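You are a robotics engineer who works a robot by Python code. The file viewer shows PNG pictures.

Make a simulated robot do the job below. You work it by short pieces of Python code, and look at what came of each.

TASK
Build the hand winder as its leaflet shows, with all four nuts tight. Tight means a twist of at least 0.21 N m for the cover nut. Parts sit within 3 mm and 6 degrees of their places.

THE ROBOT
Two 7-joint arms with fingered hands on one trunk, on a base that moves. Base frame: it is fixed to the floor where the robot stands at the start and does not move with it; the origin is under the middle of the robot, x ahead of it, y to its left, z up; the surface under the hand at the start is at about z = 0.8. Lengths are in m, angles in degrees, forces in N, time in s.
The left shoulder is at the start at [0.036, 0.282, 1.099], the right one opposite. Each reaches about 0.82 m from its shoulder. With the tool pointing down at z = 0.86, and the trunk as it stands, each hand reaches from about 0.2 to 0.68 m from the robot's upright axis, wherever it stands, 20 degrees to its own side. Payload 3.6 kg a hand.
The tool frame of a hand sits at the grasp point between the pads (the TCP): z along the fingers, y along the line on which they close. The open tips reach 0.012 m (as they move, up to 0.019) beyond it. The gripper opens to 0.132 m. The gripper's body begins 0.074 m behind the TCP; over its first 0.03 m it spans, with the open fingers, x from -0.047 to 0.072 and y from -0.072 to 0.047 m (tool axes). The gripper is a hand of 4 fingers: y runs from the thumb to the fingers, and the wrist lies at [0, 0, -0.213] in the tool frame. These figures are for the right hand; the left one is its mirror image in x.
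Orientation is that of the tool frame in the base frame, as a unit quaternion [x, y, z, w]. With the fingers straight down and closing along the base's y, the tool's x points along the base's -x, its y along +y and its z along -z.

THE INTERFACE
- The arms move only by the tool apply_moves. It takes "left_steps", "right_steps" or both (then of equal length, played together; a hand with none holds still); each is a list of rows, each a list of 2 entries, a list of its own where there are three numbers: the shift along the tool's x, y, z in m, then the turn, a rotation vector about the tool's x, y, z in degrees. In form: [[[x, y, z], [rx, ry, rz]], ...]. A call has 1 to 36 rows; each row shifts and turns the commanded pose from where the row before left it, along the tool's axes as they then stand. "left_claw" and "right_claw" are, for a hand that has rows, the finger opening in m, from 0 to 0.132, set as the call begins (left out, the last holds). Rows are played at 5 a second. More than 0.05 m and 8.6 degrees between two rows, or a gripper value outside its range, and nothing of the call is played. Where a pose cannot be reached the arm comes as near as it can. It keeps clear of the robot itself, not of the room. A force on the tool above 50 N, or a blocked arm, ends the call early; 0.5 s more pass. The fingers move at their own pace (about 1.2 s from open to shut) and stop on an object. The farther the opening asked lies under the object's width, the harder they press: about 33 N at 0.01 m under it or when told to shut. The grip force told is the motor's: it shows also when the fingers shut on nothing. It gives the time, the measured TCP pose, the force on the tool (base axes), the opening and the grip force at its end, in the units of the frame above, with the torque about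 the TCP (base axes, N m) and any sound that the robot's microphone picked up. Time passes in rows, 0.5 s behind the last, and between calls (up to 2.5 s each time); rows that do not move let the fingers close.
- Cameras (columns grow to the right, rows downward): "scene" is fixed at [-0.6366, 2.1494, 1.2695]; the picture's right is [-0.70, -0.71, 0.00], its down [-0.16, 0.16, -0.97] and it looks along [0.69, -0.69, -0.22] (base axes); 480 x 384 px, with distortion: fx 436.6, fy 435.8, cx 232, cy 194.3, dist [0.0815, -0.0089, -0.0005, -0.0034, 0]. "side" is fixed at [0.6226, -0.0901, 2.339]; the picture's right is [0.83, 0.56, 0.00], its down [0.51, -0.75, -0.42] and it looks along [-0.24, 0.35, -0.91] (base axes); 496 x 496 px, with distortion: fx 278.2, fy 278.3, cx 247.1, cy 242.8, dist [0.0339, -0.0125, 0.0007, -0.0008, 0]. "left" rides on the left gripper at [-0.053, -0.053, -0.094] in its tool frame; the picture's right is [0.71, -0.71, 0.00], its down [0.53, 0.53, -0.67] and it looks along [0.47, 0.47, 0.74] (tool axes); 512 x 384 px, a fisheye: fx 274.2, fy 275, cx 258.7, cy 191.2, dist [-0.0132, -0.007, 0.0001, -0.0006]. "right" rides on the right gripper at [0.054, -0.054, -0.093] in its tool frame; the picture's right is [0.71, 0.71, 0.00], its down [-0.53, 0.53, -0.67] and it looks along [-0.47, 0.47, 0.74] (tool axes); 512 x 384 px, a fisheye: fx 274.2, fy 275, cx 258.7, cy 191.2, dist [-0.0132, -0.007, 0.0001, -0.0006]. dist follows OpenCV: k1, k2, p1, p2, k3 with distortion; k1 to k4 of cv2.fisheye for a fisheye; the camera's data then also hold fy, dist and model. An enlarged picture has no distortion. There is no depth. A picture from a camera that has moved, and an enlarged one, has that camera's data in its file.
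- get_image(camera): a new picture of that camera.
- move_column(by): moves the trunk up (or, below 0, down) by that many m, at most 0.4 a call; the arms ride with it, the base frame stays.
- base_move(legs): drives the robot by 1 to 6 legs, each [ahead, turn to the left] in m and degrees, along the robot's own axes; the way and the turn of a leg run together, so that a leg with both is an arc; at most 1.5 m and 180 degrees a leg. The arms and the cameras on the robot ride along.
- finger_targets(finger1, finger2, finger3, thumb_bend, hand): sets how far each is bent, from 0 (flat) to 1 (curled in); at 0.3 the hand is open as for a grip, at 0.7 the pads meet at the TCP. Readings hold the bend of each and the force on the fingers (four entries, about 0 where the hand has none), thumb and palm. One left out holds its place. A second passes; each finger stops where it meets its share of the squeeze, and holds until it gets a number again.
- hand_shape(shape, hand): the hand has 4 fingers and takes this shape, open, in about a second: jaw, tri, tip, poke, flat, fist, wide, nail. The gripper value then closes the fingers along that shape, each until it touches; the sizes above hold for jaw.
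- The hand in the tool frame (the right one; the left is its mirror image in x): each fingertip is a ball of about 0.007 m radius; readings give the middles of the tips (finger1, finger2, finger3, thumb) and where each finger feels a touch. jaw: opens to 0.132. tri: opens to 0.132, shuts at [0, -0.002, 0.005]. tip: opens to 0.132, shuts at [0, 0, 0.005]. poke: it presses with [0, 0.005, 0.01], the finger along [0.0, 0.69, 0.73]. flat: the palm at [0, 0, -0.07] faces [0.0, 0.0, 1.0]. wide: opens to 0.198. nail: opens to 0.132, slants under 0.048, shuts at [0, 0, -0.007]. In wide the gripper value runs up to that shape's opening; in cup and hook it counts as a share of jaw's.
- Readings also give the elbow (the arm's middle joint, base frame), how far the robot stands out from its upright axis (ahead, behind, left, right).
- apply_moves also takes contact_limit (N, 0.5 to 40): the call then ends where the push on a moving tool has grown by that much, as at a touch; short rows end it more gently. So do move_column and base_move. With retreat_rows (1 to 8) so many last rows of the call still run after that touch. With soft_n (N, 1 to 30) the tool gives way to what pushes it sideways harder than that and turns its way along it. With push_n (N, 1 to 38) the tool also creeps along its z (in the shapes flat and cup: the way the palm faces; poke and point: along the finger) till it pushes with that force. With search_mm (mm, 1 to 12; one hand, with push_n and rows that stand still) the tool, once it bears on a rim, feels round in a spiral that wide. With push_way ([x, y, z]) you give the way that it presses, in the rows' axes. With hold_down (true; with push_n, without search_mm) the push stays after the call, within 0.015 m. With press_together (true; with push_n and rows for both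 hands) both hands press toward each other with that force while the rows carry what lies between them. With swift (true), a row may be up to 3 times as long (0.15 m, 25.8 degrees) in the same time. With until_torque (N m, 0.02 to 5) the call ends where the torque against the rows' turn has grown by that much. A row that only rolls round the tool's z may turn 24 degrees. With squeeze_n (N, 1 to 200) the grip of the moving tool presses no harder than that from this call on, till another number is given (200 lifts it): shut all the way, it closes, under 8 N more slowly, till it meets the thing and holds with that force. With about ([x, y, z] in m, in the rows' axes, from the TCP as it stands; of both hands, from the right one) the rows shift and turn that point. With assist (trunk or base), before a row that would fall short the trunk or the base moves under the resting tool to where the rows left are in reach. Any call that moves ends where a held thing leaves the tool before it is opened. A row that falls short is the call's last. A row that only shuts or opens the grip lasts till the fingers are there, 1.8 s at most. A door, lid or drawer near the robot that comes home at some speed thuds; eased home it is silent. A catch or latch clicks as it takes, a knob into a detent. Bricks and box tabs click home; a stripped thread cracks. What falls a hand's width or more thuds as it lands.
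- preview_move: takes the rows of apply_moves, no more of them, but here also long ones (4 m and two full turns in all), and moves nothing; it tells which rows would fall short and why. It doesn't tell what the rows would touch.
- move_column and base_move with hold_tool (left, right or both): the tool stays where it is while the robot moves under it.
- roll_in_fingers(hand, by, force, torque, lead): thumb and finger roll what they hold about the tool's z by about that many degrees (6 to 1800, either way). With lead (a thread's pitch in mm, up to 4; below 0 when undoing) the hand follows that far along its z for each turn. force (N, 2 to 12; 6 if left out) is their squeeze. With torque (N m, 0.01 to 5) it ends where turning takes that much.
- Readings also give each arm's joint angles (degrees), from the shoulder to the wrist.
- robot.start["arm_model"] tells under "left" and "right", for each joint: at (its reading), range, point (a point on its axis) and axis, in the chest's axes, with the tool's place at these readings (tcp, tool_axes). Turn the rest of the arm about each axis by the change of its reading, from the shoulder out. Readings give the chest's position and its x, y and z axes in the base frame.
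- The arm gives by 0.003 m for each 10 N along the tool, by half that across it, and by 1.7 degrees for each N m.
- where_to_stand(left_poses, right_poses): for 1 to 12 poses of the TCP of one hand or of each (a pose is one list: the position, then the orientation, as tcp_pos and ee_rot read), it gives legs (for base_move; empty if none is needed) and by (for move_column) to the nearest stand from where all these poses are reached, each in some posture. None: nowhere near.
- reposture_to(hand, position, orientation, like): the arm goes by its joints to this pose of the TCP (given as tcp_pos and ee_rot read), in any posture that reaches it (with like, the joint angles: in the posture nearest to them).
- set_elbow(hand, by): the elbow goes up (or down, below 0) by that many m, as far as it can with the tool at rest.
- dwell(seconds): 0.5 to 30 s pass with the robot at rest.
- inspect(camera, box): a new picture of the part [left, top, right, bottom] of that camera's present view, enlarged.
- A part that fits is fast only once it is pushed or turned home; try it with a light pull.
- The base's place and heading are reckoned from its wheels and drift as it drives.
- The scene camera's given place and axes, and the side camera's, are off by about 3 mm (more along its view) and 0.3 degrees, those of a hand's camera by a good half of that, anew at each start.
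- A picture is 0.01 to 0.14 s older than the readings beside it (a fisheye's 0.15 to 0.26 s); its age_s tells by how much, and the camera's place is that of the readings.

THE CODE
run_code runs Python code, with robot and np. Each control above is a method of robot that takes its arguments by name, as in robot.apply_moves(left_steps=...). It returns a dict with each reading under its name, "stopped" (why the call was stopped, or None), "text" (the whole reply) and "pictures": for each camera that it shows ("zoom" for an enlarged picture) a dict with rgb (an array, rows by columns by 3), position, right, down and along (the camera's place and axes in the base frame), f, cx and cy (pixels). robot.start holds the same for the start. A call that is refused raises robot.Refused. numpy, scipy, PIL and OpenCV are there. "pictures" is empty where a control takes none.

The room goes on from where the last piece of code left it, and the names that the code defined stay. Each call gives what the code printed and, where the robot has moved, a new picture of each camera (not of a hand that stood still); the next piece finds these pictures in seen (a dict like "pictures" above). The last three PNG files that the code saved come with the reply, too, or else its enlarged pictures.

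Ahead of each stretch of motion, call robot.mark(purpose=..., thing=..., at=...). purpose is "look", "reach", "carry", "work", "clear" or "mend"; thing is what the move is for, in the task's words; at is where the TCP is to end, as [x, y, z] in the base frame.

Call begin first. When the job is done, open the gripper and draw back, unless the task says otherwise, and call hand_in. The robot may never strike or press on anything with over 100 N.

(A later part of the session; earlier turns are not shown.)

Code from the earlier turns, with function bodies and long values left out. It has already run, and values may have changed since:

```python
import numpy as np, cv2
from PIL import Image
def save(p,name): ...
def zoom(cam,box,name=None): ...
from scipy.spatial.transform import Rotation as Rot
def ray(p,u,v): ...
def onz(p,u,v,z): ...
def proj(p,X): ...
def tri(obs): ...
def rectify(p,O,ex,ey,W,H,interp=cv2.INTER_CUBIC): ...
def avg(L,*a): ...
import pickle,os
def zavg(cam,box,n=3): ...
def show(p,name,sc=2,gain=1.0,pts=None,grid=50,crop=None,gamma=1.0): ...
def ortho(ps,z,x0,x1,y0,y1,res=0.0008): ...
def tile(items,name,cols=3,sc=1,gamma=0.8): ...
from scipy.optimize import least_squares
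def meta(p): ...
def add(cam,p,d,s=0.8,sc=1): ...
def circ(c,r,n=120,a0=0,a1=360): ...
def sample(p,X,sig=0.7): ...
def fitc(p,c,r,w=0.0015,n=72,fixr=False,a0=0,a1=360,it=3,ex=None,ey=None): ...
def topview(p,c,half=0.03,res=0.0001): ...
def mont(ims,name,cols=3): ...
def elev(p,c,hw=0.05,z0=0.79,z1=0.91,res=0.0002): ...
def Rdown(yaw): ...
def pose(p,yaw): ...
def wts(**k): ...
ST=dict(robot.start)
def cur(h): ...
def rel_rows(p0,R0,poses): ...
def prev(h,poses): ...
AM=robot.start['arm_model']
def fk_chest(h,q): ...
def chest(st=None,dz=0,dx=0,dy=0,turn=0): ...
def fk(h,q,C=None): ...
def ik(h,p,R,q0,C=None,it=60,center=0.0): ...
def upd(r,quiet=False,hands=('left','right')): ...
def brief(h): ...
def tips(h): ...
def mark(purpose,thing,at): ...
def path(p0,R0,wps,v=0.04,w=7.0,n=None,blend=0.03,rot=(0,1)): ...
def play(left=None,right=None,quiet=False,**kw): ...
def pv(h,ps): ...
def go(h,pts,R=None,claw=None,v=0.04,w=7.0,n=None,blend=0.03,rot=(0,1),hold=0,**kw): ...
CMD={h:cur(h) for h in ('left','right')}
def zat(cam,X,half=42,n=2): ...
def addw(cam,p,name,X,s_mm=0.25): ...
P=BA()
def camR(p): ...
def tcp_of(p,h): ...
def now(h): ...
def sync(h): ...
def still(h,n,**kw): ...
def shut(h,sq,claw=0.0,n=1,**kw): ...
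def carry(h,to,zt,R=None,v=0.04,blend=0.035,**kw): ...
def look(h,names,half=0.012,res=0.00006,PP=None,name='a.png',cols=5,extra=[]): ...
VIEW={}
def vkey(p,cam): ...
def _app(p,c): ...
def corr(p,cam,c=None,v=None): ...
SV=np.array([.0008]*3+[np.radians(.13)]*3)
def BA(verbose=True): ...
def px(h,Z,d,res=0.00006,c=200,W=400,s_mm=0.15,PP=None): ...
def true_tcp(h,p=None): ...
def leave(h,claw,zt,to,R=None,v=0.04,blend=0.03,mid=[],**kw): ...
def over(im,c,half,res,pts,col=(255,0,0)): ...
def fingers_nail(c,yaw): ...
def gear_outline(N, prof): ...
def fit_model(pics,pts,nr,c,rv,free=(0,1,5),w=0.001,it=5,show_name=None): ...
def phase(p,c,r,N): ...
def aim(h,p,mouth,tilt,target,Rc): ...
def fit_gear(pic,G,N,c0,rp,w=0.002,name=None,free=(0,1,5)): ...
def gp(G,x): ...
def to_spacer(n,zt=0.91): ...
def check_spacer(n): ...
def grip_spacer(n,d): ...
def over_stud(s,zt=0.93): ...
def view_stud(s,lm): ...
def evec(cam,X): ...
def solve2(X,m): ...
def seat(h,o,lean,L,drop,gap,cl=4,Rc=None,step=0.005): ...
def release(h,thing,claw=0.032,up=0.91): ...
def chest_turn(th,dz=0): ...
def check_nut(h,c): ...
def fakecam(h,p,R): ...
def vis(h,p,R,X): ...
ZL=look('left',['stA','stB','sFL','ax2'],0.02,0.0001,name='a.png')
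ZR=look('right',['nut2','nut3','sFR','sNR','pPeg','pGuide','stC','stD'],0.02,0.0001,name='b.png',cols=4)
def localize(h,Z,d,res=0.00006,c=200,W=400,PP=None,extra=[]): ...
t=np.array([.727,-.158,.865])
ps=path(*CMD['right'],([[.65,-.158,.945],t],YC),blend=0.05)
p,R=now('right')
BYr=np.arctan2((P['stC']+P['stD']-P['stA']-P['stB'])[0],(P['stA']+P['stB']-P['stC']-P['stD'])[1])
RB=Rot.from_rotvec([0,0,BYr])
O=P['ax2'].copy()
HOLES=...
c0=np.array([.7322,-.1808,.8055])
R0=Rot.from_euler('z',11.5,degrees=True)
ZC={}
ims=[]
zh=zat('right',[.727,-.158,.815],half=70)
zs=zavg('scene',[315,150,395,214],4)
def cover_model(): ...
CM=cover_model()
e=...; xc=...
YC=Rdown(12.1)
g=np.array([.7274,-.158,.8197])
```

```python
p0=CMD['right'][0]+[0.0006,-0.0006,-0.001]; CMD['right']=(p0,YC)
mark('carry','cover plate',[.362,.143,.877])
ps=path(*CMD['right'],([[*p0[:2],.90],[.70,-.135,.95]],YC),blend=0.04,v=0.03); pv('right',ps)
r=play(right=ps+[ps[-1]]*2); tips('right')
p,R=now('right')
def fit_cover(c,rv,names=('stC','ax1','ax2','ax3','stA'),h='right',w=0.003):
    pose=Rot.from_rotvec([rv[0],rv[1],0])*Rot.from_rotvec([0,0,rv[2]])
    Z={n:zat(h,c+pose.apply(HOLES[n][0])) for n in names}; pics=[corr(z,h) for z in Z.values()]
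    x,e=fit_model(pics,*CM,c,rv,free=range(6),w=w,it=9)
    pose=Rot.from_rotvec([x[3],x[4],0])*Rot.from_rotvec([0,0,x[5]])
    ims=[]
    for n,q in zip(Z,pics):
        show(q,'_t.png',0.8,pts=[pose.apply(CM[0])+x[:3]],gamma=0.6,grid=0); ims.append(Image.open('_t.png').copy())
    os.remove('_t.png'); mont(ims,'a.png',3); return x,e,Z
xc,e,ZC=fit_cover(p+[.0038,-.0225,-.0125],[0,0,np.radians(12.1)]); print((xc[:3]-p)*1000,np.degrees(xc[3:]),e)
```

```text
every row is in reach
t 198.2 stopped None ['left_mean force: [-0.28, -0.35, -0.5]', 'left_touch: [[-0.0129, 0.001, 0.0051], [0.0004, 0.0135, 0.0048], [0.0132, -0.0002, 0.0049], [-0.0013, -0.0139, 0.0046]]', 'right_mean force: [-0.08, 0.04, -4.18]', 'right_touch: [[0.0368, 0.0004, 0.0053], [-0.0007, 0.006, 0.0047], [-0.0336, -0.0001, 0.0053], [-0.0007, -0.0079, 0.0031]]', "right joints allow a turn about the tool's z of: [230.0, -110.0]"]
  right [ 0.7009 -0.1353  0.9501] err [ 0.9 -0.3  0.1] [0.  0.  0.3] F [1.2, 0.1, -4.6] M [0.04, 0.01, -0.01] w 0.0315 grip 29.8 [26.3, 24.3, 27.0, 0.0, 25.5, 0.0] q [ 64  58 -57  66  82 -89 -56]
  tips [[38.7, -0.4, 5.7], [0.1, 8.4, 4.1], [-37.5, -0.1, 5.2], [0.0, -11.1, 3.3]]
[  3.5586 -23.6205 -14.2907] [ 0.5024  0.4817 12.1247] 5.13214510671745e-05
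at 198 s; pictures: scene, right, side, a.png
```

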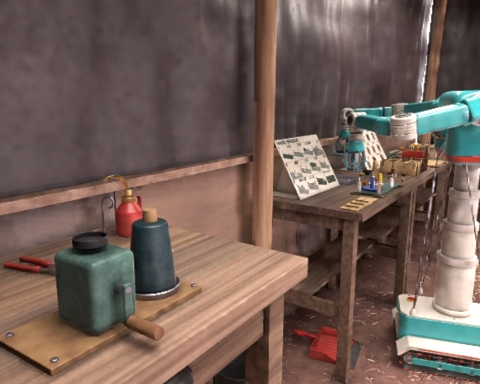

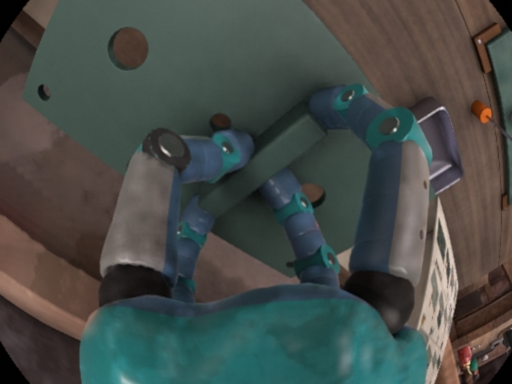

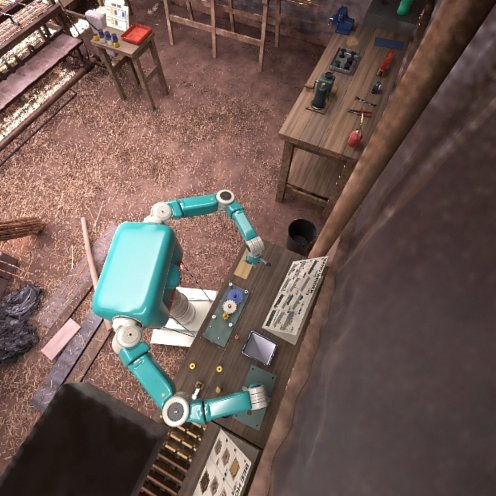

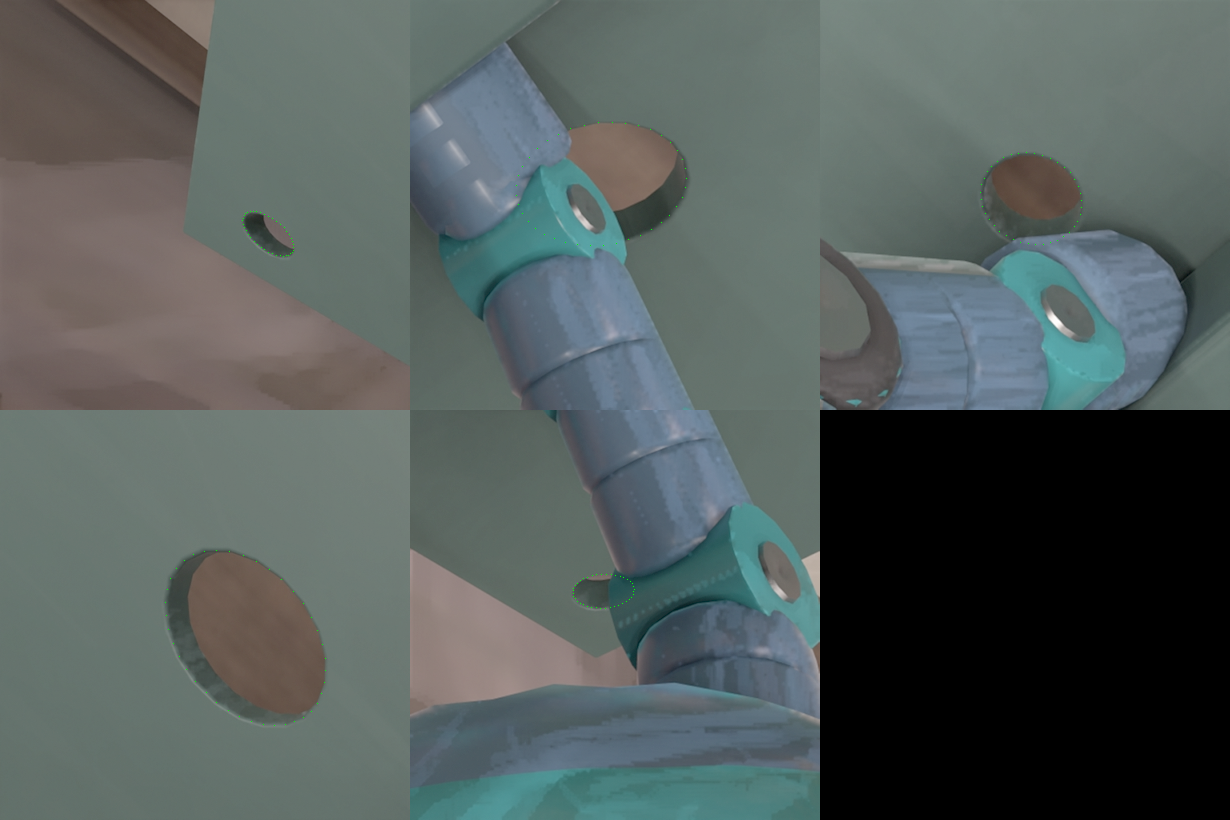

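```python
def poseR(x): return Rot.from_rotvec([x[3],x[4],0])*Rot.from_rotvec([0,0,x[5]])
cov_t=R.inv().apply(xc[:3]-p); cov_R=R.inv()*poseR(xc)
Rt=RB*cov_R.inv(); t=np.array([*P['ax2'][:2],0.891])-Rt.apply(cov_t); print(t,(Rt*Rdown(9.1).inv()).as_rotvec(degrees=True))
CMD['right']=((CMD['right'][0]+p)/2,Rot.from_rotvec([0,0,0.15],degrees=True)*YC)
ps=path(*CMD['right'],([[t[0],t[1],.95],t],Rt),blend=0.035,v=0.035); pv('right',ps+[(t-[0,0,.03],Rt)])
r=play(right=ps)
p,R=now('right'); print(p,(p-t)*1000,(R*Rt.inv()).as_rotvec(degrees=True))
c=p+R.apply(cov_t); rv=(R*cov_R); 
xc,e,ZC=fit_cover(c,[0,0,BYr]); print(xc[:3],np.degrees(xc[3:]),e)
```

```text
[0.3635 0.1444 0.9051] [-0.4682 -0.5843  0.3512]
every row is in reach
t 202.3 stopped None ['left_touch: [[-0.0133, 0.0019, 0.0049], [0.001, 0.013, 0.0053], [0.0147, -0.0012, 0.0047], [-0.001, -0.013, 0.005]]', 'right_touch: [[0.0363, 0.0005, 0.0037], [-0.0004, 0.0058, 0.0035], [-0.0333, -0.0002, 0.0049], [0.0006, -0.0079, 0.003]]', "right joints allow a turn about the tool's z of: [170.0, -190.0]"]
  right [0.3653 0.1427 0.9042] err [ 1.8 -1.7 -0.9] [0.03 0.32 0.19] F [0.1, -0.6, -5.1] M [0.05, 0.03, -0.01] w 0.0313 grip 30.1 [27.5, 24.3, 27.8, 0.0, 23.1, 0.1] q [ 70  21 -69  96  71 -93  14]
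[0.3637 0.1455 0.9032] [ 0.155   1.0866 -1.8519] [0.1995 0.2163 0.2837]
[0.3663 0.1217 0.8886] [1.1476 0.4188 9.5004] 5.748730701748388e-05
at 202 s; pictures: scene, right, side, a.png
```

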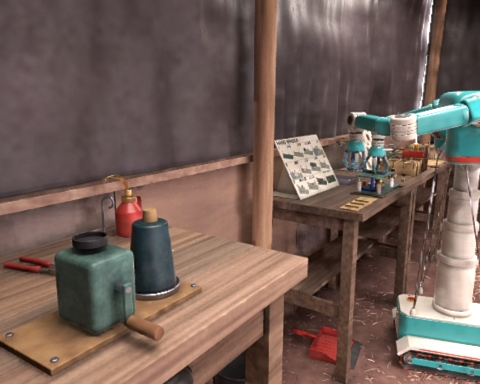

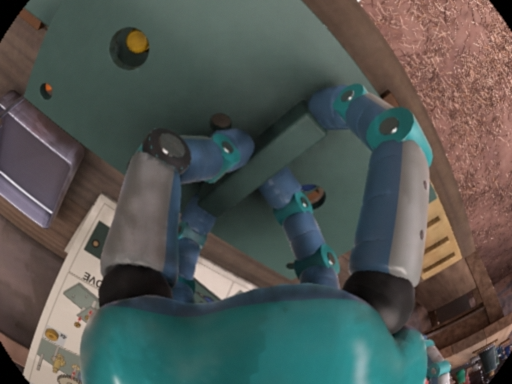

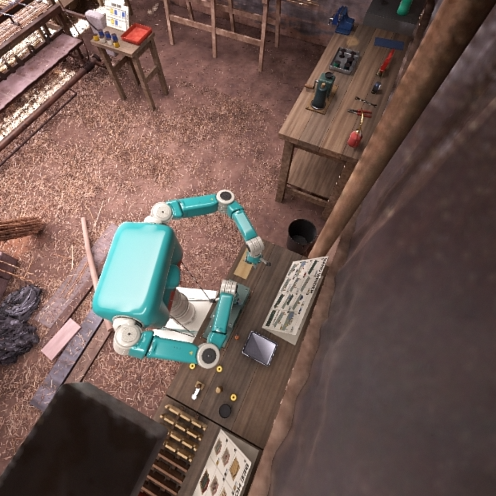

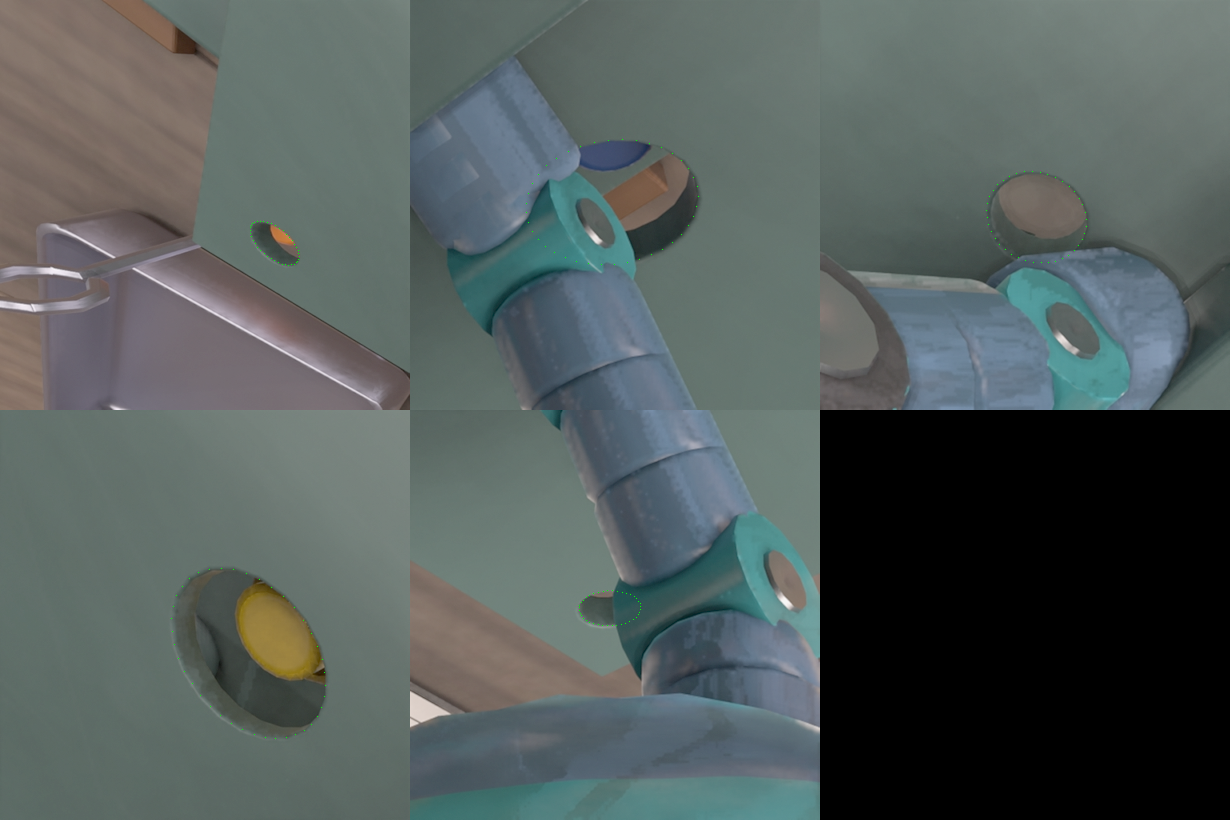

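```python
print(vkey(robot.get_image(camera='left')['pictures']['left'],'left') in VIEW, now('left')[0])
ZL=look('left',['stA','stB','sFL','sNL','blueT'],0.02,0.0001,name='b.png')
ZR=look('right',['brassT','blueT','sFR','pPeg'],0.02,0.0001,name='c.png')
zl=zat('left',[.35,.21,.885],half=90); show(corr(zl,'left'),'a.png',2,pts=[poseR(xc).apply(CM[0])+xc[:3]],gamma=0.7)
```

```text
False [0.3547 0.3709 0.9495]
at 202 s; pictures: b.png, c.png, a.png
```

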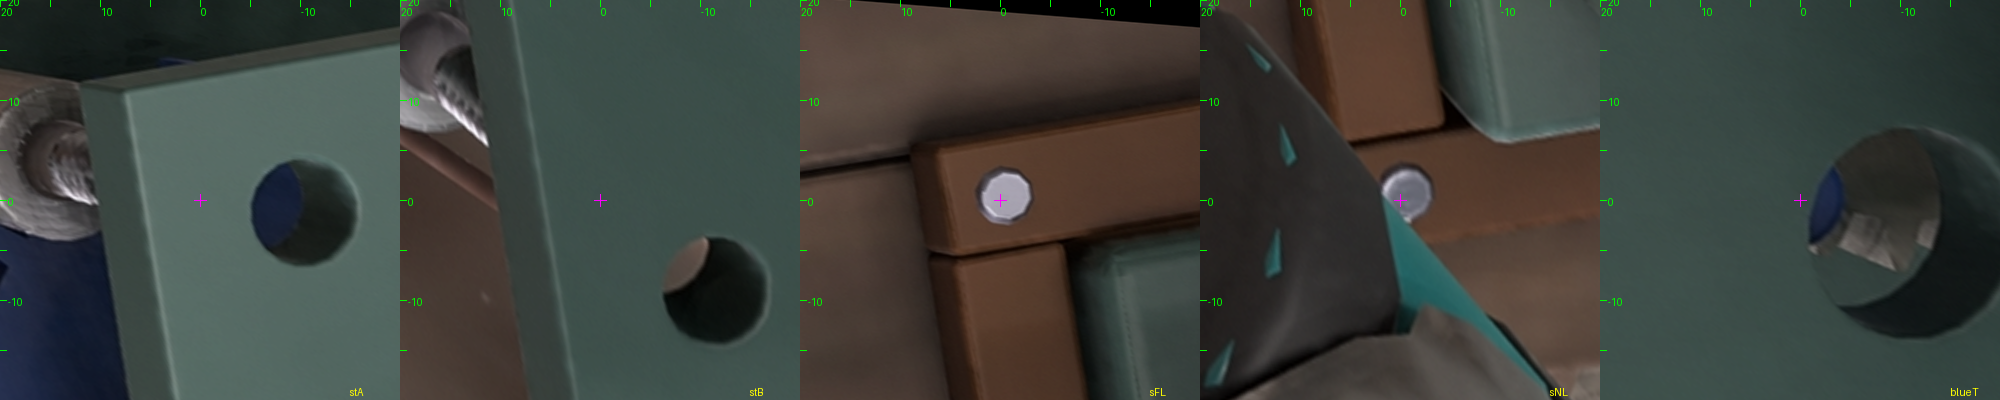

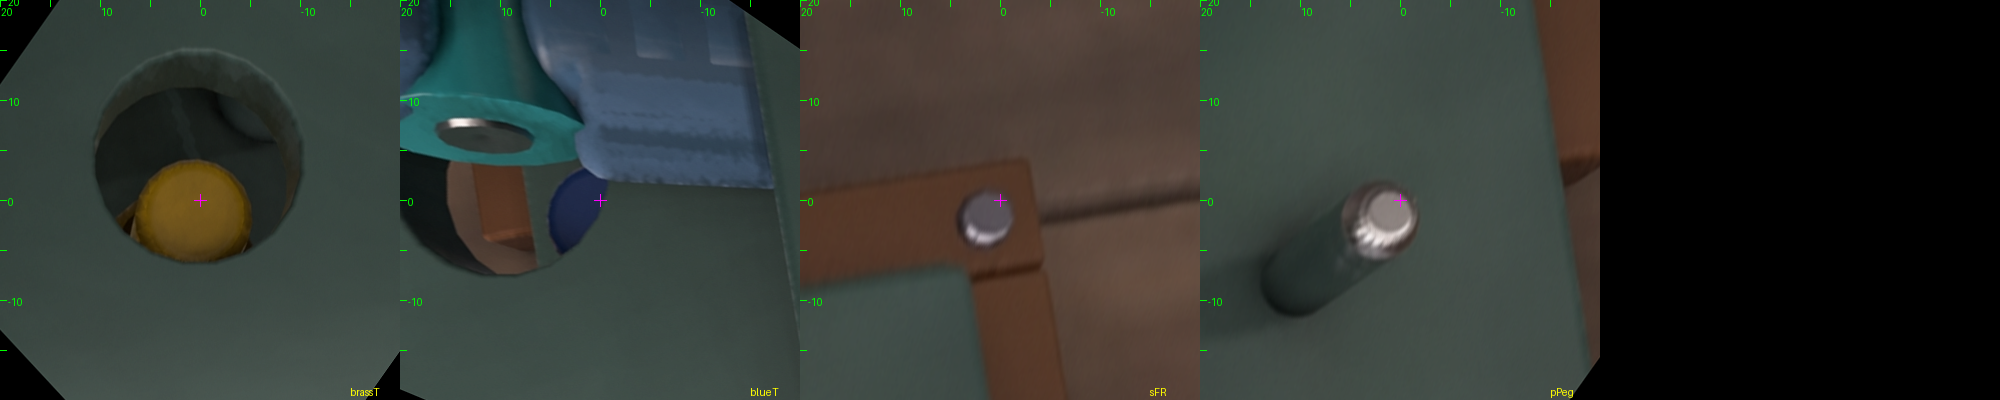

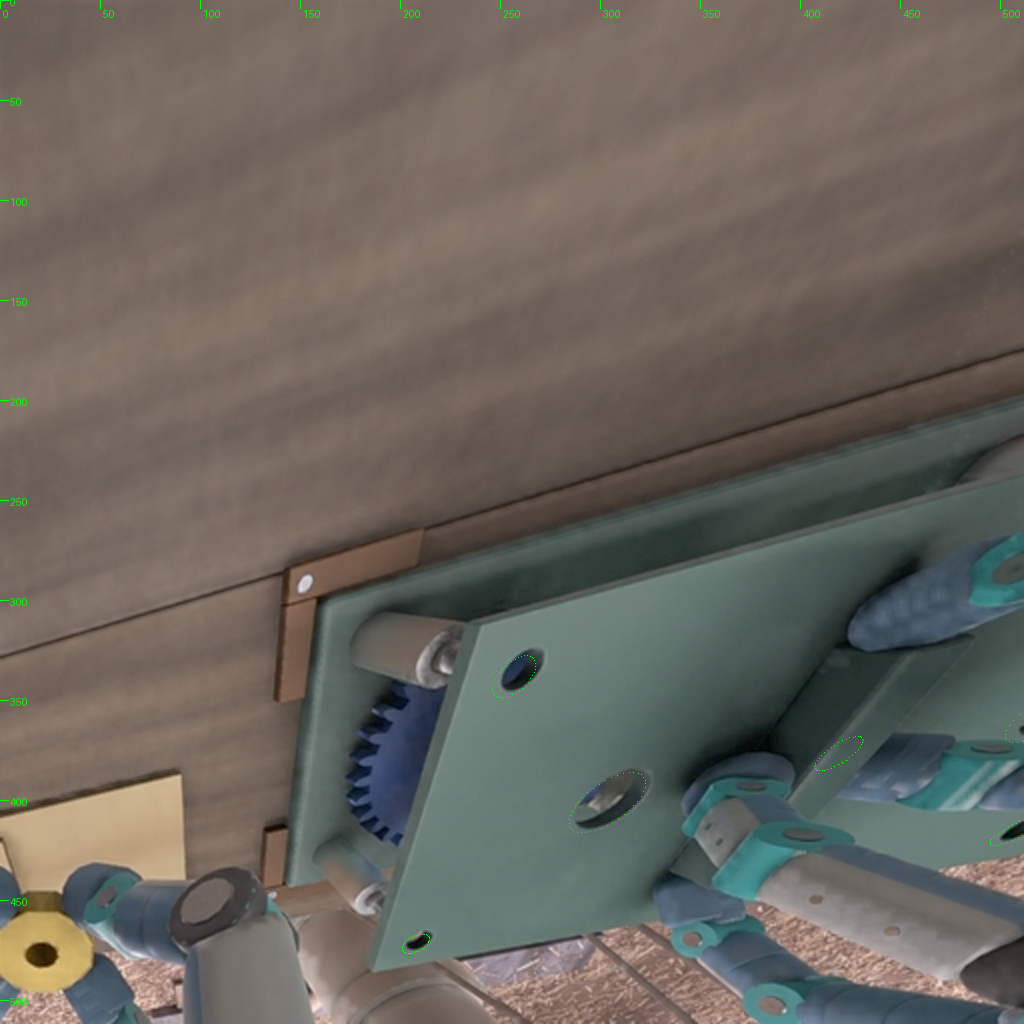

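```python
oldk=[k for k in VIEW if k[0]=='left'][-1]
pl_=robot.get_image(camera='left')['pictures']['left']; print(oldk, vkey(pl_,'left'))
VIEW[vkey(pl_,'left')]=VIEW[oldk].copy()
p,R=localize('right',ZR,dict(brassT=(193,213),sFR=(987,215),pPeg=(1389,213)),0.0001)
pr=[corr(z,'right') for z in ZC.values()]
x1,e=fit_model(pr,*CM,xc[:3]+[.001,-.001,0],xc[3:],free=range(6),w=0.002,it=8); print('right',(x1[:3]-P['ax2'])*1000,np.degrees(x1[3:]),e)
ZCL={n:zat('left',x1[:3]+poseR(x1).apply(HOLES[n][0])) for n in ('stA','stB','ax1')}
pl2=[corr(z,'left') for z in ZCL.values()]
x2,e=fit_model(pl2+pr,*CM,x1[:3],x1[3:],free=range(6),w=0.002,it=8); print('both',(x2[:3]-P['ax2'])*1000,np.degrees(x2[3:]),e)
for n in ('stA','stB','ax1'):
    X=x2[:3]+poseR(x2).apply(HOLES[n][0]); cc,rr,e=fitc(corr(ZCL[n],'left'),X,0.0099 if n=='ax1' else .00495,w=0.0015,it=4); print(n,'left sees',((cc-X)*1000).round(2),rr,e)
for n in HOLES: print(n,((x2[:3]+poseR(x2).apply(HOLES[n][0]-[0,0,.0055])-P[n])*1000).round(1))
zs=zavg('scene',[340,155,420,219],4); elev(corr(zs,'scene'),P['ax2'],0.11,0.80,0.93,0.00015).save('a.png')
```

```text
('left', np.float64(0.43), np.float64(0.3649), np.float64(1.0433), np.float64(-0.6685), np.float64(0.0529), np.float64(-0.7418)) ('left', np.float64(0.4298), np.float64(0.365), np.float64(1.0432), np.float64(-0.6689), np.float64(0.0531), np.float64(-0.7414))
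res mm [-0.03  0.01 -0.01 -0.01  0.02  0.01] tcp [0.3649 0.145  0.9036] err [ 1.3  0.5 -1.5] [0.16 0.15 0.22]
right [ 1.5283  0.6064 23.0808] [1.1128 0.3525 9.4356] 5.61340966111762e-05
both [ 1.2827  0.8889 22.9598] [0.9782 0.0808 9.4243] 6.0213022284404723e-05
stA left sees [-0.06  0.08  0.  ] 0.004804934772839659 2.5191924225906747e-05
stB left sees [-0.16 -0.02  0.  ] 0.004838160921067834 3.801104946356568e-05
ax1 left sees [-0.22  0.41  0.  ] 0.009730231867476366 6.008254372792669e-05
stA [0.7 0.9 6.6]
stB [0.6 0.9 6.4]
stC [1.7 1.2 3.3]
stD [1.8 0.8 3.1]
ax1 [ 0.9  0.9 38.4]
ax2 [ 1.3  1.  17.5]
ax3 [ 1.6  1.  36.8]
at 202 s; pictures: a.png
```

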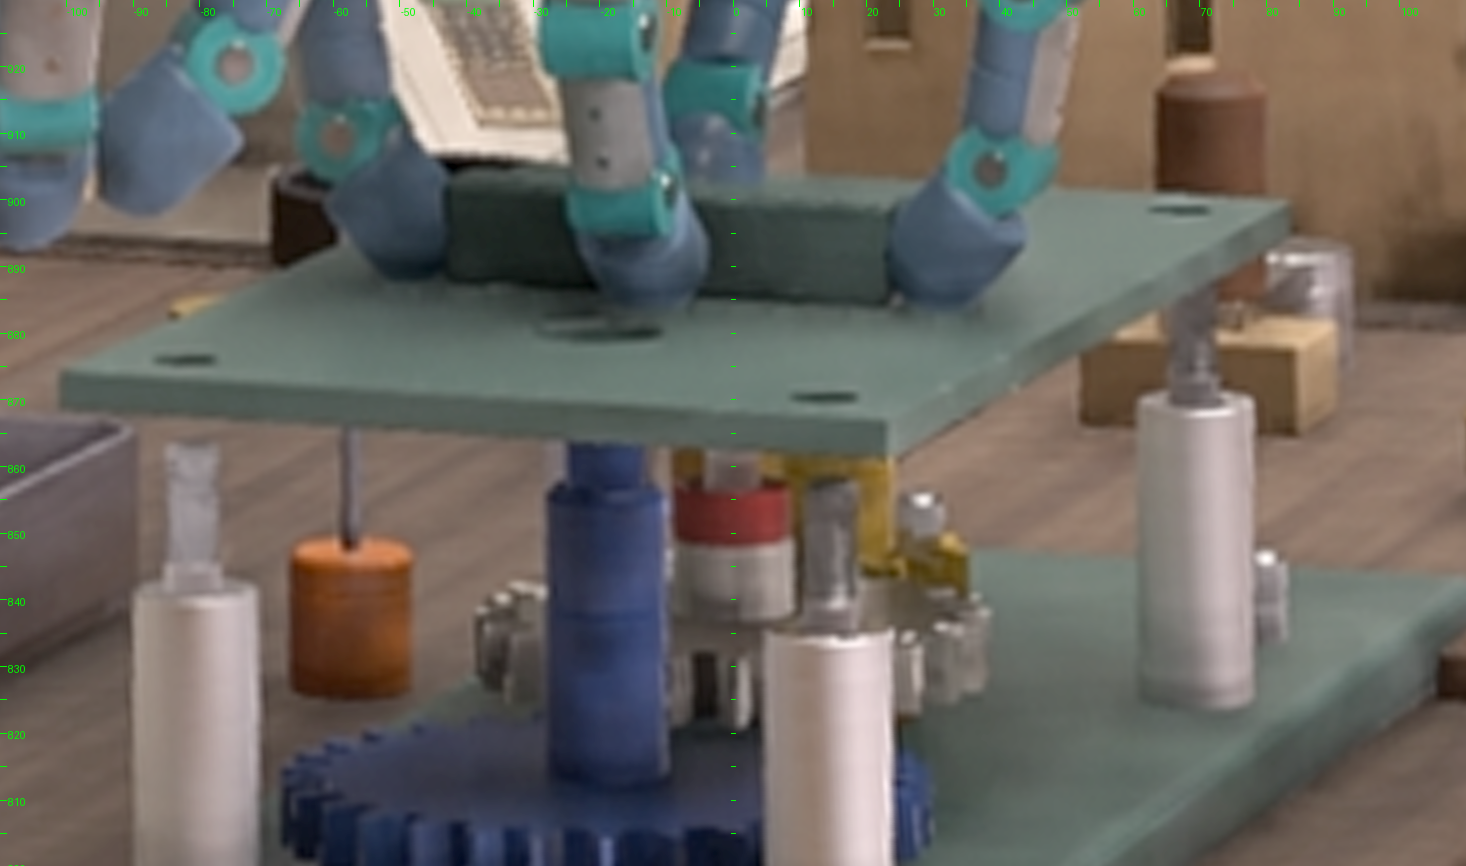

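```python
print(HOLES, x2, p, R.as_rotvec(degrees=True))
print({k:(v if k!='pictures' and k!='text' else None) for k,v in ST.items()} if isinstance(ST,dict) else ST)
```

```text
{'stA': (array([0.0479, 0.1081, 0.    ]), 0.005), 'stB': (array([-0.0479,  0.1081,  0.    ]), 0.005), 'stC': (array([ 0.0479, -0.0847,  0.    ]), 0.005), 'stD': (array([-0.0479, -0.0847,  0.    ]), 0.005), 'ax1': (array([ 0.0001,  0.0627, -0.    ]), 0.0098), 'ax2': (array([0., 0., 0.]), 0.005), 'ax3': (array([ 0.0001, -0.0535, -0.    ]), 0.0098)} [0.3672 0.1214 0.8889 0.0171 0.0014 0.1645] [0.3649 0.145  0.9036] [-15.1343 178.9497  -0.5272]
{'stopped': None, 'text': None, 'clock': 202.3, 'left_tcp_pos': [0.3533, 0.3707, 0.9506], 'left_ee_rot': [-0.346, 0.938, 0.0, -0.001], 'left_ft_force': [-0.1, 0.3, -0.2], 'left_moment': [-0.05, 0.01, -0.01], 'left_width': 0.0221, 'left_finger_force': 7.3, 'left_shape': 'jaw', 'left_bend': [0.64, 0.64, 0.63, 0.63], 'left_finger forces': [6.9, 6.9, 5.2, 0.0, 6.0, 0.0], 'left_fingertips': [[-0.0169, 0.0005, 0.0051], [0.0, 0.0169, 0.0053], [0.018, 0.0005, 0.0052], [0.0002, -0.0171, 0.0052]], 'left_joint angles': [67.9, 43.1, -60.2, 91.5, -101.8, 94.1, -19.2], 'left_elbow': [0.0895, 0.4908, 1.1488], 'right_tcp_pos': [0.3653, 0.1427, 0.9042], 'right_ee_rot': [-0.084, 0.996, -0.004, 0.002], 'right_ft_force': [0.1, -0.6, -5.1], 'right_moment': [0.05, 0.03, -0.01], 'right_width': 0.0313, 'right_finger_force': 30.1, 'right_shape': 'jaw', 'right_bend': [0.51, 0.69, 0.52, 0.65], 'right_finger forces': [27.5, 24.3, 27.8, 0.0, 23.1, 0.1], 'right_fingertips': [[0.0392, -0.0003, 0.0044], [0.0001, 0.0084, 0.0041], [-0.0375, -0.0001, 0.0052], [-0.0001, -0.0115, 0.0049]], 'right_joint angles': [69.7, 21.0, -69.2, 95.7, 71.0, -93.4, 13.6], 'right_elbow': [0.4503, -0.132, 1.1133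], 'trunk travel left (down, up)': [-0.478, 0.198], 'robot x, y, heading': [0.0121, -0.0225, 28.7], 'stands out': [0.581, 0.25, 0.486, 0.365], 'chest position': [0.014, -0.0247, 1.2005], 'chest axes': [[0.8793, 0.476, -0.0156], [-0.476, 0.8794, 0.0], [0.0137, 0.0074, 0.9999]], 'pictures': None, 'arm_model': {'left': {'at': [16.17, 117.08, 6.4, 104.85, -58.33, 100.81, -68.78], 'range': [[-66.0, 170.0], [-23.0, 147.0], [-147.0, 147.0], [2.0, 144.0], [-164.0, 164.0], [-115.0, 115.0], [-172.0, 172.0]], 'point': [[0.0191, 0.2145, 0.0015], [0.0247, 0.2823, 0.0022], [0.0202, 0.3658, 0.0442], [0.0366, 0.5569, 0.1528], [0.1256, 0.5483, 0.1896], [0.3028, 0.4786, 0.2352], [0.3056, 0.4786, 0.1803]], 'axis': [[0.0002, -0.9553, -0.2956], [0.9603, -0.0823, 0.2667], [0.0481, -0.8924, -0.4487], [0.3803, 0.4318, -0.8179], [-0.9051, 0.3557, -0.2331], [0.3616, 0.9322, 0.0184], [-0.0502, -0.0002, 0.9987]], 'slides': [False, False, False, False, False, False, False], 'tcp': [0.3135, 0.4787, 0.0226], 'tool_axes': [[-0.9987, 0.0001, -0.0502], [0.0, 1.0, 0.0002], [0.0502, 0.0002, -0.9987]]}, 'right': {'at': [94.24, 19.45, -47.14, 97.65, 95.74, -115.2, 8.46], 'range': [[-66.0, 170.0], [-23.0, 147.0], [-147.0, 147.0], [2.0, 144.0], [-164.0, 164.0], [-115.0, 115.0], [-172.0, 172.0]], 'point': [[0.0191, -0.2147, 0.0015], [0.0391, -0.2763, 0.0221], [0.1324, -0.2778, 0.0299], [0.3494, -0.255, 0.0606], [0.3639, -0.1695, 0.1033], [0.3337, 0.0058, 0.1853], [0.3364, 0.0058, 0.1304]], 'axis': [[-0.0002, -0.9554, 0.2955], [0.0746, -0.2947, -0.9527], [0.9964, -0.0158, 0.0829], [-0.0815, -0.4339, 0.8973], [-0.1543, 0.8949, 0.4187], [0.9879, 0.1472, 0.0495], [0.05, 0.0003, -0.9988]], 'slides': [False, False, False, False, False, False, False], 'tcp': [0.3443, 0.0059, -0.0273], 'tool_axes': [[-0.9988, 0.0, -0.05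], [0.0, 1.0, 0.0003], [0.05, 0.0003, -0.9988]]}}, "left joints allow a turn about the tool's z of": [170.0, -170.0], "right joints allow a turn about the tool's z of": [170.0, -190.0], 'left_mean force': [-0.28, -0.35, -0.5], 'left_touch': [[-0.0133, 0.0019, 0.0049], [0.001, 0.013, 0.0053], [0.0147, -0.0012, 0.0047], [-0.001, -0.013, 0.005]], 'right_mean force': [-0.08, 0.04, -4.18], 'stopped in row 4 (left hand)': "the force on the tool changed by as much as was asked; the commanded pose now lies on the row's line, as far along as the tool got", 'stopped in row 8 (left hand)': "the force on the tool changed by as much as was asked; the commanded pose now lies on the row's line, as far along as the tool got", 'right_touch': [[0.0363, 0.0005, 0.0037], [-0.0004, 0.0058, 0.0035], [-0.0333, -0.0002, 0.0049], [0.0006, -0.0079, 0.003]], 'stopped in row 8 (right hand)': "the force on the tool changed by as much as was asked; the commanded pose now lies on the row's line, as far along as the tool got", 'stopped in row 12 (left hand)': "the force on the tool changed by as much as was asked; the commanded pose now lies on the row's line, as far along as the tool got", 'stopped in row 5 (left hand)': "the force on the tool changed by as much as was asked; the commanded pose now lies on the row's line, as far along as the tool got", 'stopped in row 6 (left hand)': "the force on the tool changed by as much as was asked; the commanded pose now lies on the row's line, as far along as the tool got", 'stopped in row 16 (left hand)': "the force on the tool changed by as much as was asked; the commanded pose now lies on the row's line, as far along as the tool got"}
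at 202 s; pictures: none, as the robot has not moved
```

```python
x3,e,Z=fit_cover(x2[:3],x2[3:],w=0.0015)
print(((x3[:3]-P['ax2'])*1000).round(2),np.degrees(x3[3:]).round(2),e)
print(true_tcp('right')[0],CMD['right'][0])
```

```text
[ 1.56  0.61 23.01] [1.11 0.35 9.44] 6.16196794509945e-05
[0.3649 0.145  0.9036] [0.3635 0.1444 0.9051]
at 202 s; pictures: a.png
```

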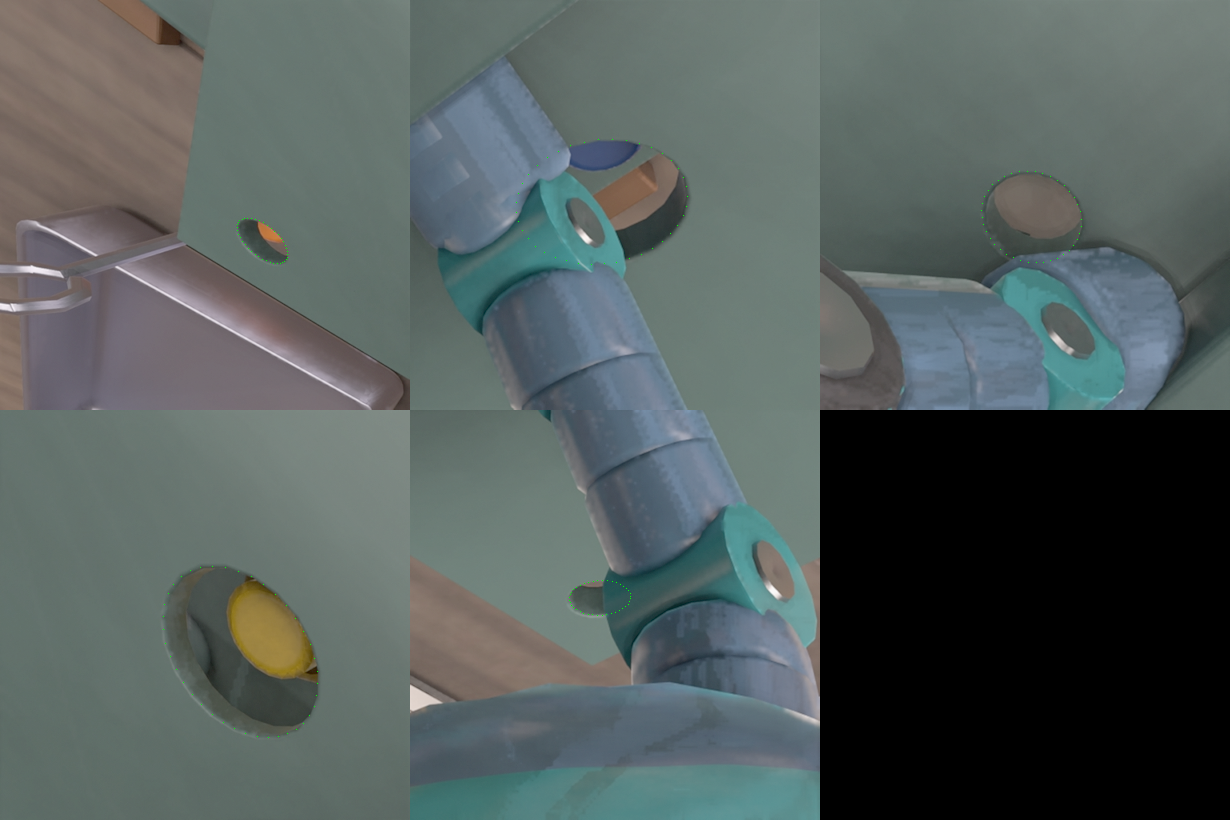

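```python
xm=(x2*2+x3)/3
mouth=xm[:3]-[0,0,0.0057]
tilt=[xm[3],xm[4],xm[5]-np.radians(9.1)]
t,Rt=aim('right',p,mouth,tilt,[P['ax2'][0],P['ax2'][1],mouth[2]-0.001],CMD['right'][1])
d=t-p; t=CMD['right'][0]+d; print(d*1000, t)
mark('carry','cover',[t[0],t[1],0.877])
drop=0.029; n=7
ps=[(t,Rt)]+[(t-[0,0,s],Rt) for s in np.linspace(0,drop,n+1)[1:]]
r=play(right=ps,contact_limit=5)
print(now('right')[0])
```

```text
[-1.2982 -0.4228 -1.4321] [0.3622 0.144  0.9036]
t 204.7 stopped stopped in row 8 (right hand): the force on the tool changed by as much as was asked; the commanded pose now lies on the row's line, as far along as the tool got ['left_touch: [[-0.0126, 0.0008, 0.005], [0.0015, 0.0129, 0.005], [0.014, -0.0015, 0.005], [-0.0016, -0.0135, 0.005]]', 'right_touch: [[0.0351, -0.0001, 0.0043], [0.0001, 0.0059, 0.0041], [-0.0347, 0.0002, 0.0041], [0.0008, -0.0082, 0.003]]', "right joints allow a turn about the tool's z of: [170.0, -190.0]", "stopped in row 8 (right hand): the force on the tool changed by as much as was asked; the commanded pose now lies on the row's line, as far along as the tool got"]
  right [0.3633 0.1436 0.8789] err [0. 0. 0.] [0.04 0.18 0.05] F [0.6, 0.4, -3.5] M [0.02, 0.06, -0.02] w 0.0317 grip 30.4 [29.0, 24.1, 28.6, 0.0, 22.6, 0.0] q [ 68  20 -71  93  69 -92  13]
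[0.3632 0.1442 0.8788]
at 205 s; pictures: scene, right, side
```

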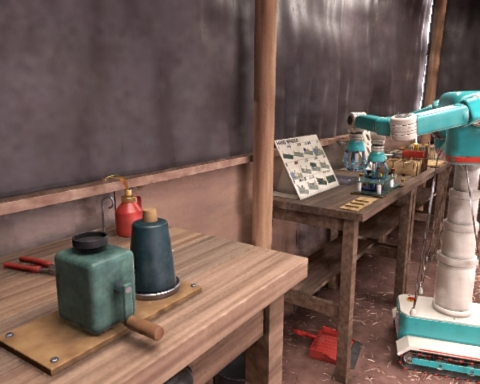

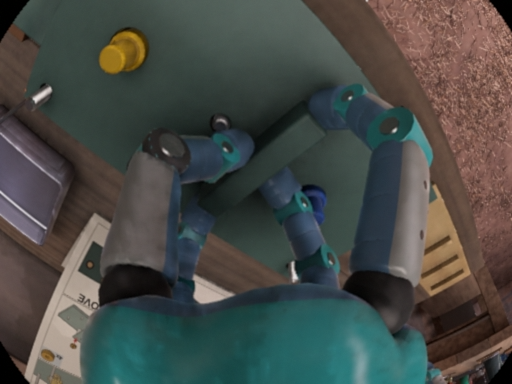

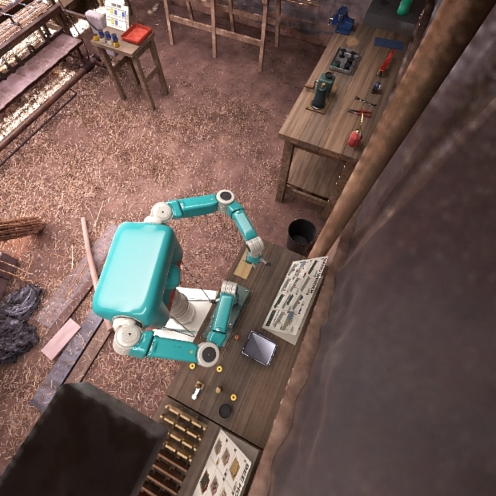

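```python
x4,e,Z=fit_cover(np.r_[P['ax2'][:2],0.8632],np.array([0,0,np.radians(9.1)]),w=0.002)
print(((x4[:3]-P['ax2'])*1000).round(2),x4[2],np.degrees(x4[3:]).round(2),e)
zl=zat('left',P['stB']-[0,0,0.02],half=70); show(zl,'b.png',1.5,gamma=0.7,grid=0)
```

```text
[-0.07 -0.24 -1.38] 0.864586046465699 [-0.11  0.1   8.86] 9.539244343435977e-05
at 205 s; pictures: a.png, b.png
```

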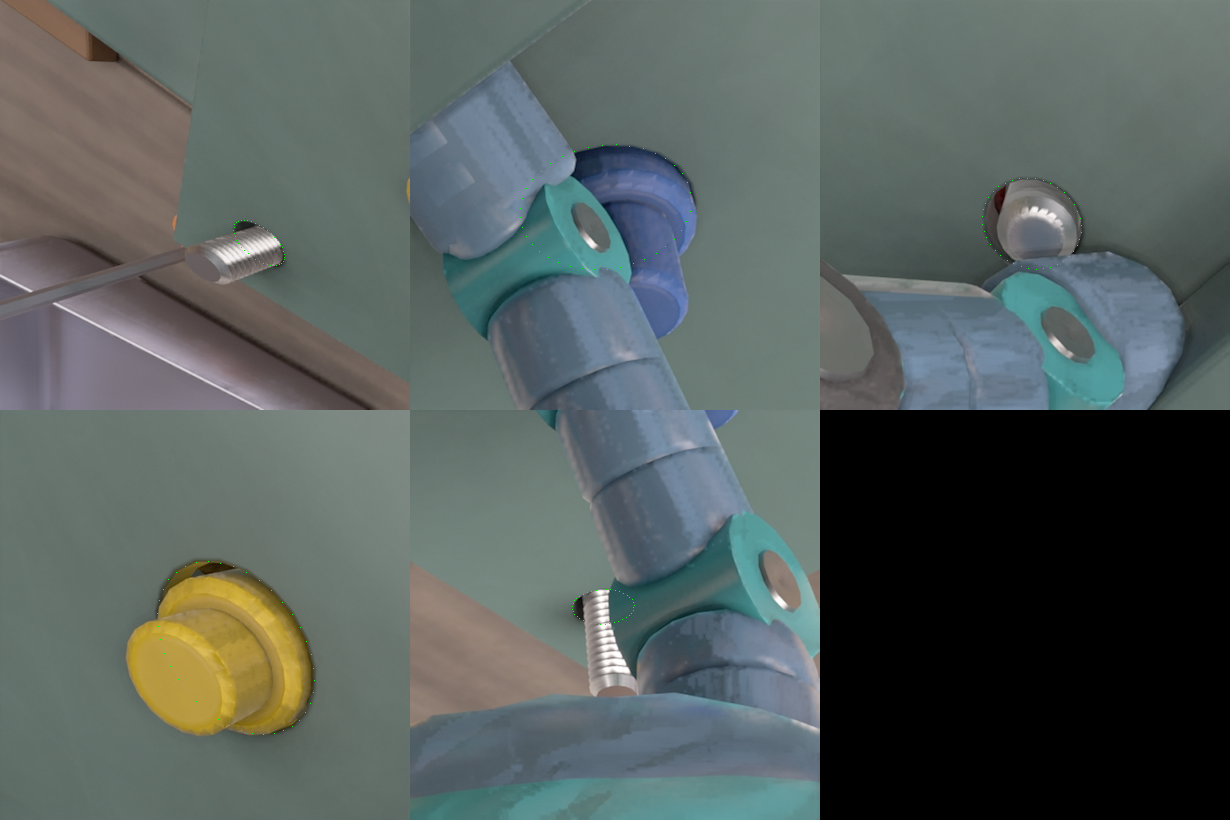

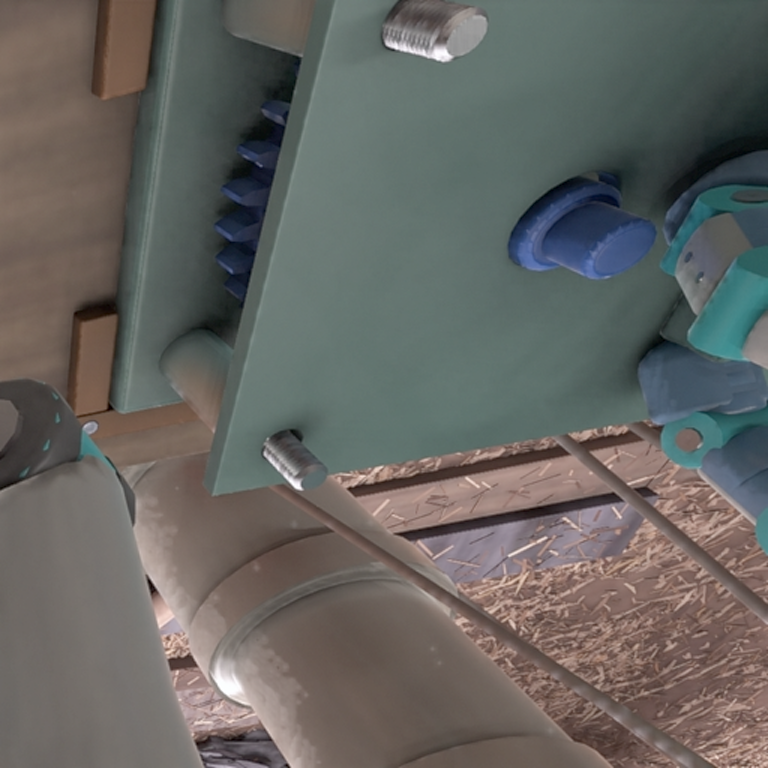

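```python
T={'nut2':(0.498,-0.154,0.8155),'nut2h':(0.498,-0.154,0.92),'nut3':(0.627,-0.214,0.8155),'nut3h':(0.627,-0.214,0.92),'nut4':(0.379,-0.218,0.8155),'nut4h':(0.379,-0.218,0.87),'nut4hh':(0.379,-0.218,0.92),
'drum':(0.626,-0.2795,0.822),'drumh':(0.626,-0.2795,0.92),'knob':(0.4646,-0.2644,0.85),'hub':(0.4716,-0.315,0.82),'hubh':(0.4716,-0.315,0.92),'peg':(0.555,-0.222,0.89),'pegh':(0.555,-0.222,0.95),'guide':(0.486,0.016,0.83),
'A':(0.396,0.235,0.885),'C':(0.427,0.0445,0.885),'D':(0.332,0.029,0.885),'Dh':(0.332,0.029,0.93),'blue':(0.356,0.182,0.90),'brass':(0.3747,0.0675,0.9),'pPeg':(0.412,-0.039,0.90),'pGuide':(0.342,-0.017,0.90),'pGuideL':(0.342,-0.017,0.83)}
q0=ST['right_joint angles']
for th in (0,-7,-14,-20):
    C=chest_turn(th); o=[]
    for n,X in T.items():
        q,e,m=ik('right',X,Rdown(9),q0,C,center=0.5)
        rng=np.array(AM['right']['range']); mm=np.minimum(q-rng[:,0],rng[:,1]-q)[:6]
        o.append('%s:%d(j%d)%s'%(n,mm.min(),mm.argmin()+1,'!' if e>0.002 else ''))
    print(28.7+th,' '.join(o))
for n in ['nut2','nut3','nut4','drum','hub','peg','D','pGuide','pPeg']:
    X=np.array(T[n]); p0=CMD['right'][0]
    print(n,end=' ')
    pv('right',[(np.r_[p0[:2],0.93],Rdown(9)),(np.r_[X[:2],max(0.92,X[2]+0.03)],Rdown(9)),(X,Rdown(9))])
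```

```text
28.7 nut2:31(j4) nut2h:22(j4) nut3:49(j6) nut3h:38(j6) nut4:6(j4) nut4h:0(j4) nut4hh:0(j4)! drum:52(j6) drumh:42(j6) knob:17(j4) hub:23(j4) hubh:14(j4) peg:34(j4) pegh:31(j4) guide:39(j6) A:30(j2) C:35(j6) D:21(j4) Dh:18(j4) blue:34(j6) brass:32(j4) pPeg:19(j4) pGuide:12(j4) pGuideL:19(j4)
21.7 nut2:39(j4) nut2h:30(j4) nut3:45(j6) nut3h:36(j6) nut4:12(j4) nut4h:6(j4) nut4hh:2(j4) drum:46(j6) drumh:37(j6) knob:24(j4) hub:29(j4) hubh:20(j4) peg:40(j6) pegh:35(j6) guide:38(j6) A:18(j2) C:35(j6) D:28(j4) Dh:25(j4) blue:31(j2) brass:35(j6) pPeg:27(j4) pGuide:20(j4) pGuideL:26(j4)
14.7 nut2:42(j6) nut2h:35(j6) nut3:42(j6) nut3h:34(j6) nut4:19(j4) nut4h:13(j4) nut4hh:9(j4) drum:43(j6) drumh:35(j6) knob:31(j4) hub:36(j4) hubh:28(j4) peg:38(j6) pegh:33(j6) guide:38(j6) A:0(j2)! C:35(j6) D:35(j6) Dh:33(j4) blue:21(j2) brass:35(j6) pPeg:35(j6) pGuide:28(j4) pGuideL:34(j4)
8.7 nut2:41(j6) nut2h:35(j6) nut3:39(j4) nut3h:33(j6) nut4:25(j4) nut4h:20(j4) nut4hh:16(j4) drum:41(j6) drumh:34(j6) knob:39(j4) hub:43(j4) hubh:35(j4) peg:37(j6) pegh:33(j6) guide:37(j2) A:1(j2)! C:35(j6) D:36(j6) Dh:35(j6) blue:13(j2) brass:35(j6) pPeg:35(j6) pGuide:34(j4) pGuideL:37(j6)
nut2 every row is in reach
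nut3 every row is in reach
nut4 right hand would fall short: row 2, 3 (row 2: joint 4, 6 at its end (1 is at the shoulder); short by 0.064 m and 0.0 degrees; another posture of the arm reaches the last pose; with assist the robot looks for a place from which the rows are in reach)
drum every row is in reach
hub every row is in reach
peg every row is in reach
D every row is in reach
pGuide every row is in reach
pPeg every row is in reach
at 205 s; pictures: scene, side
```

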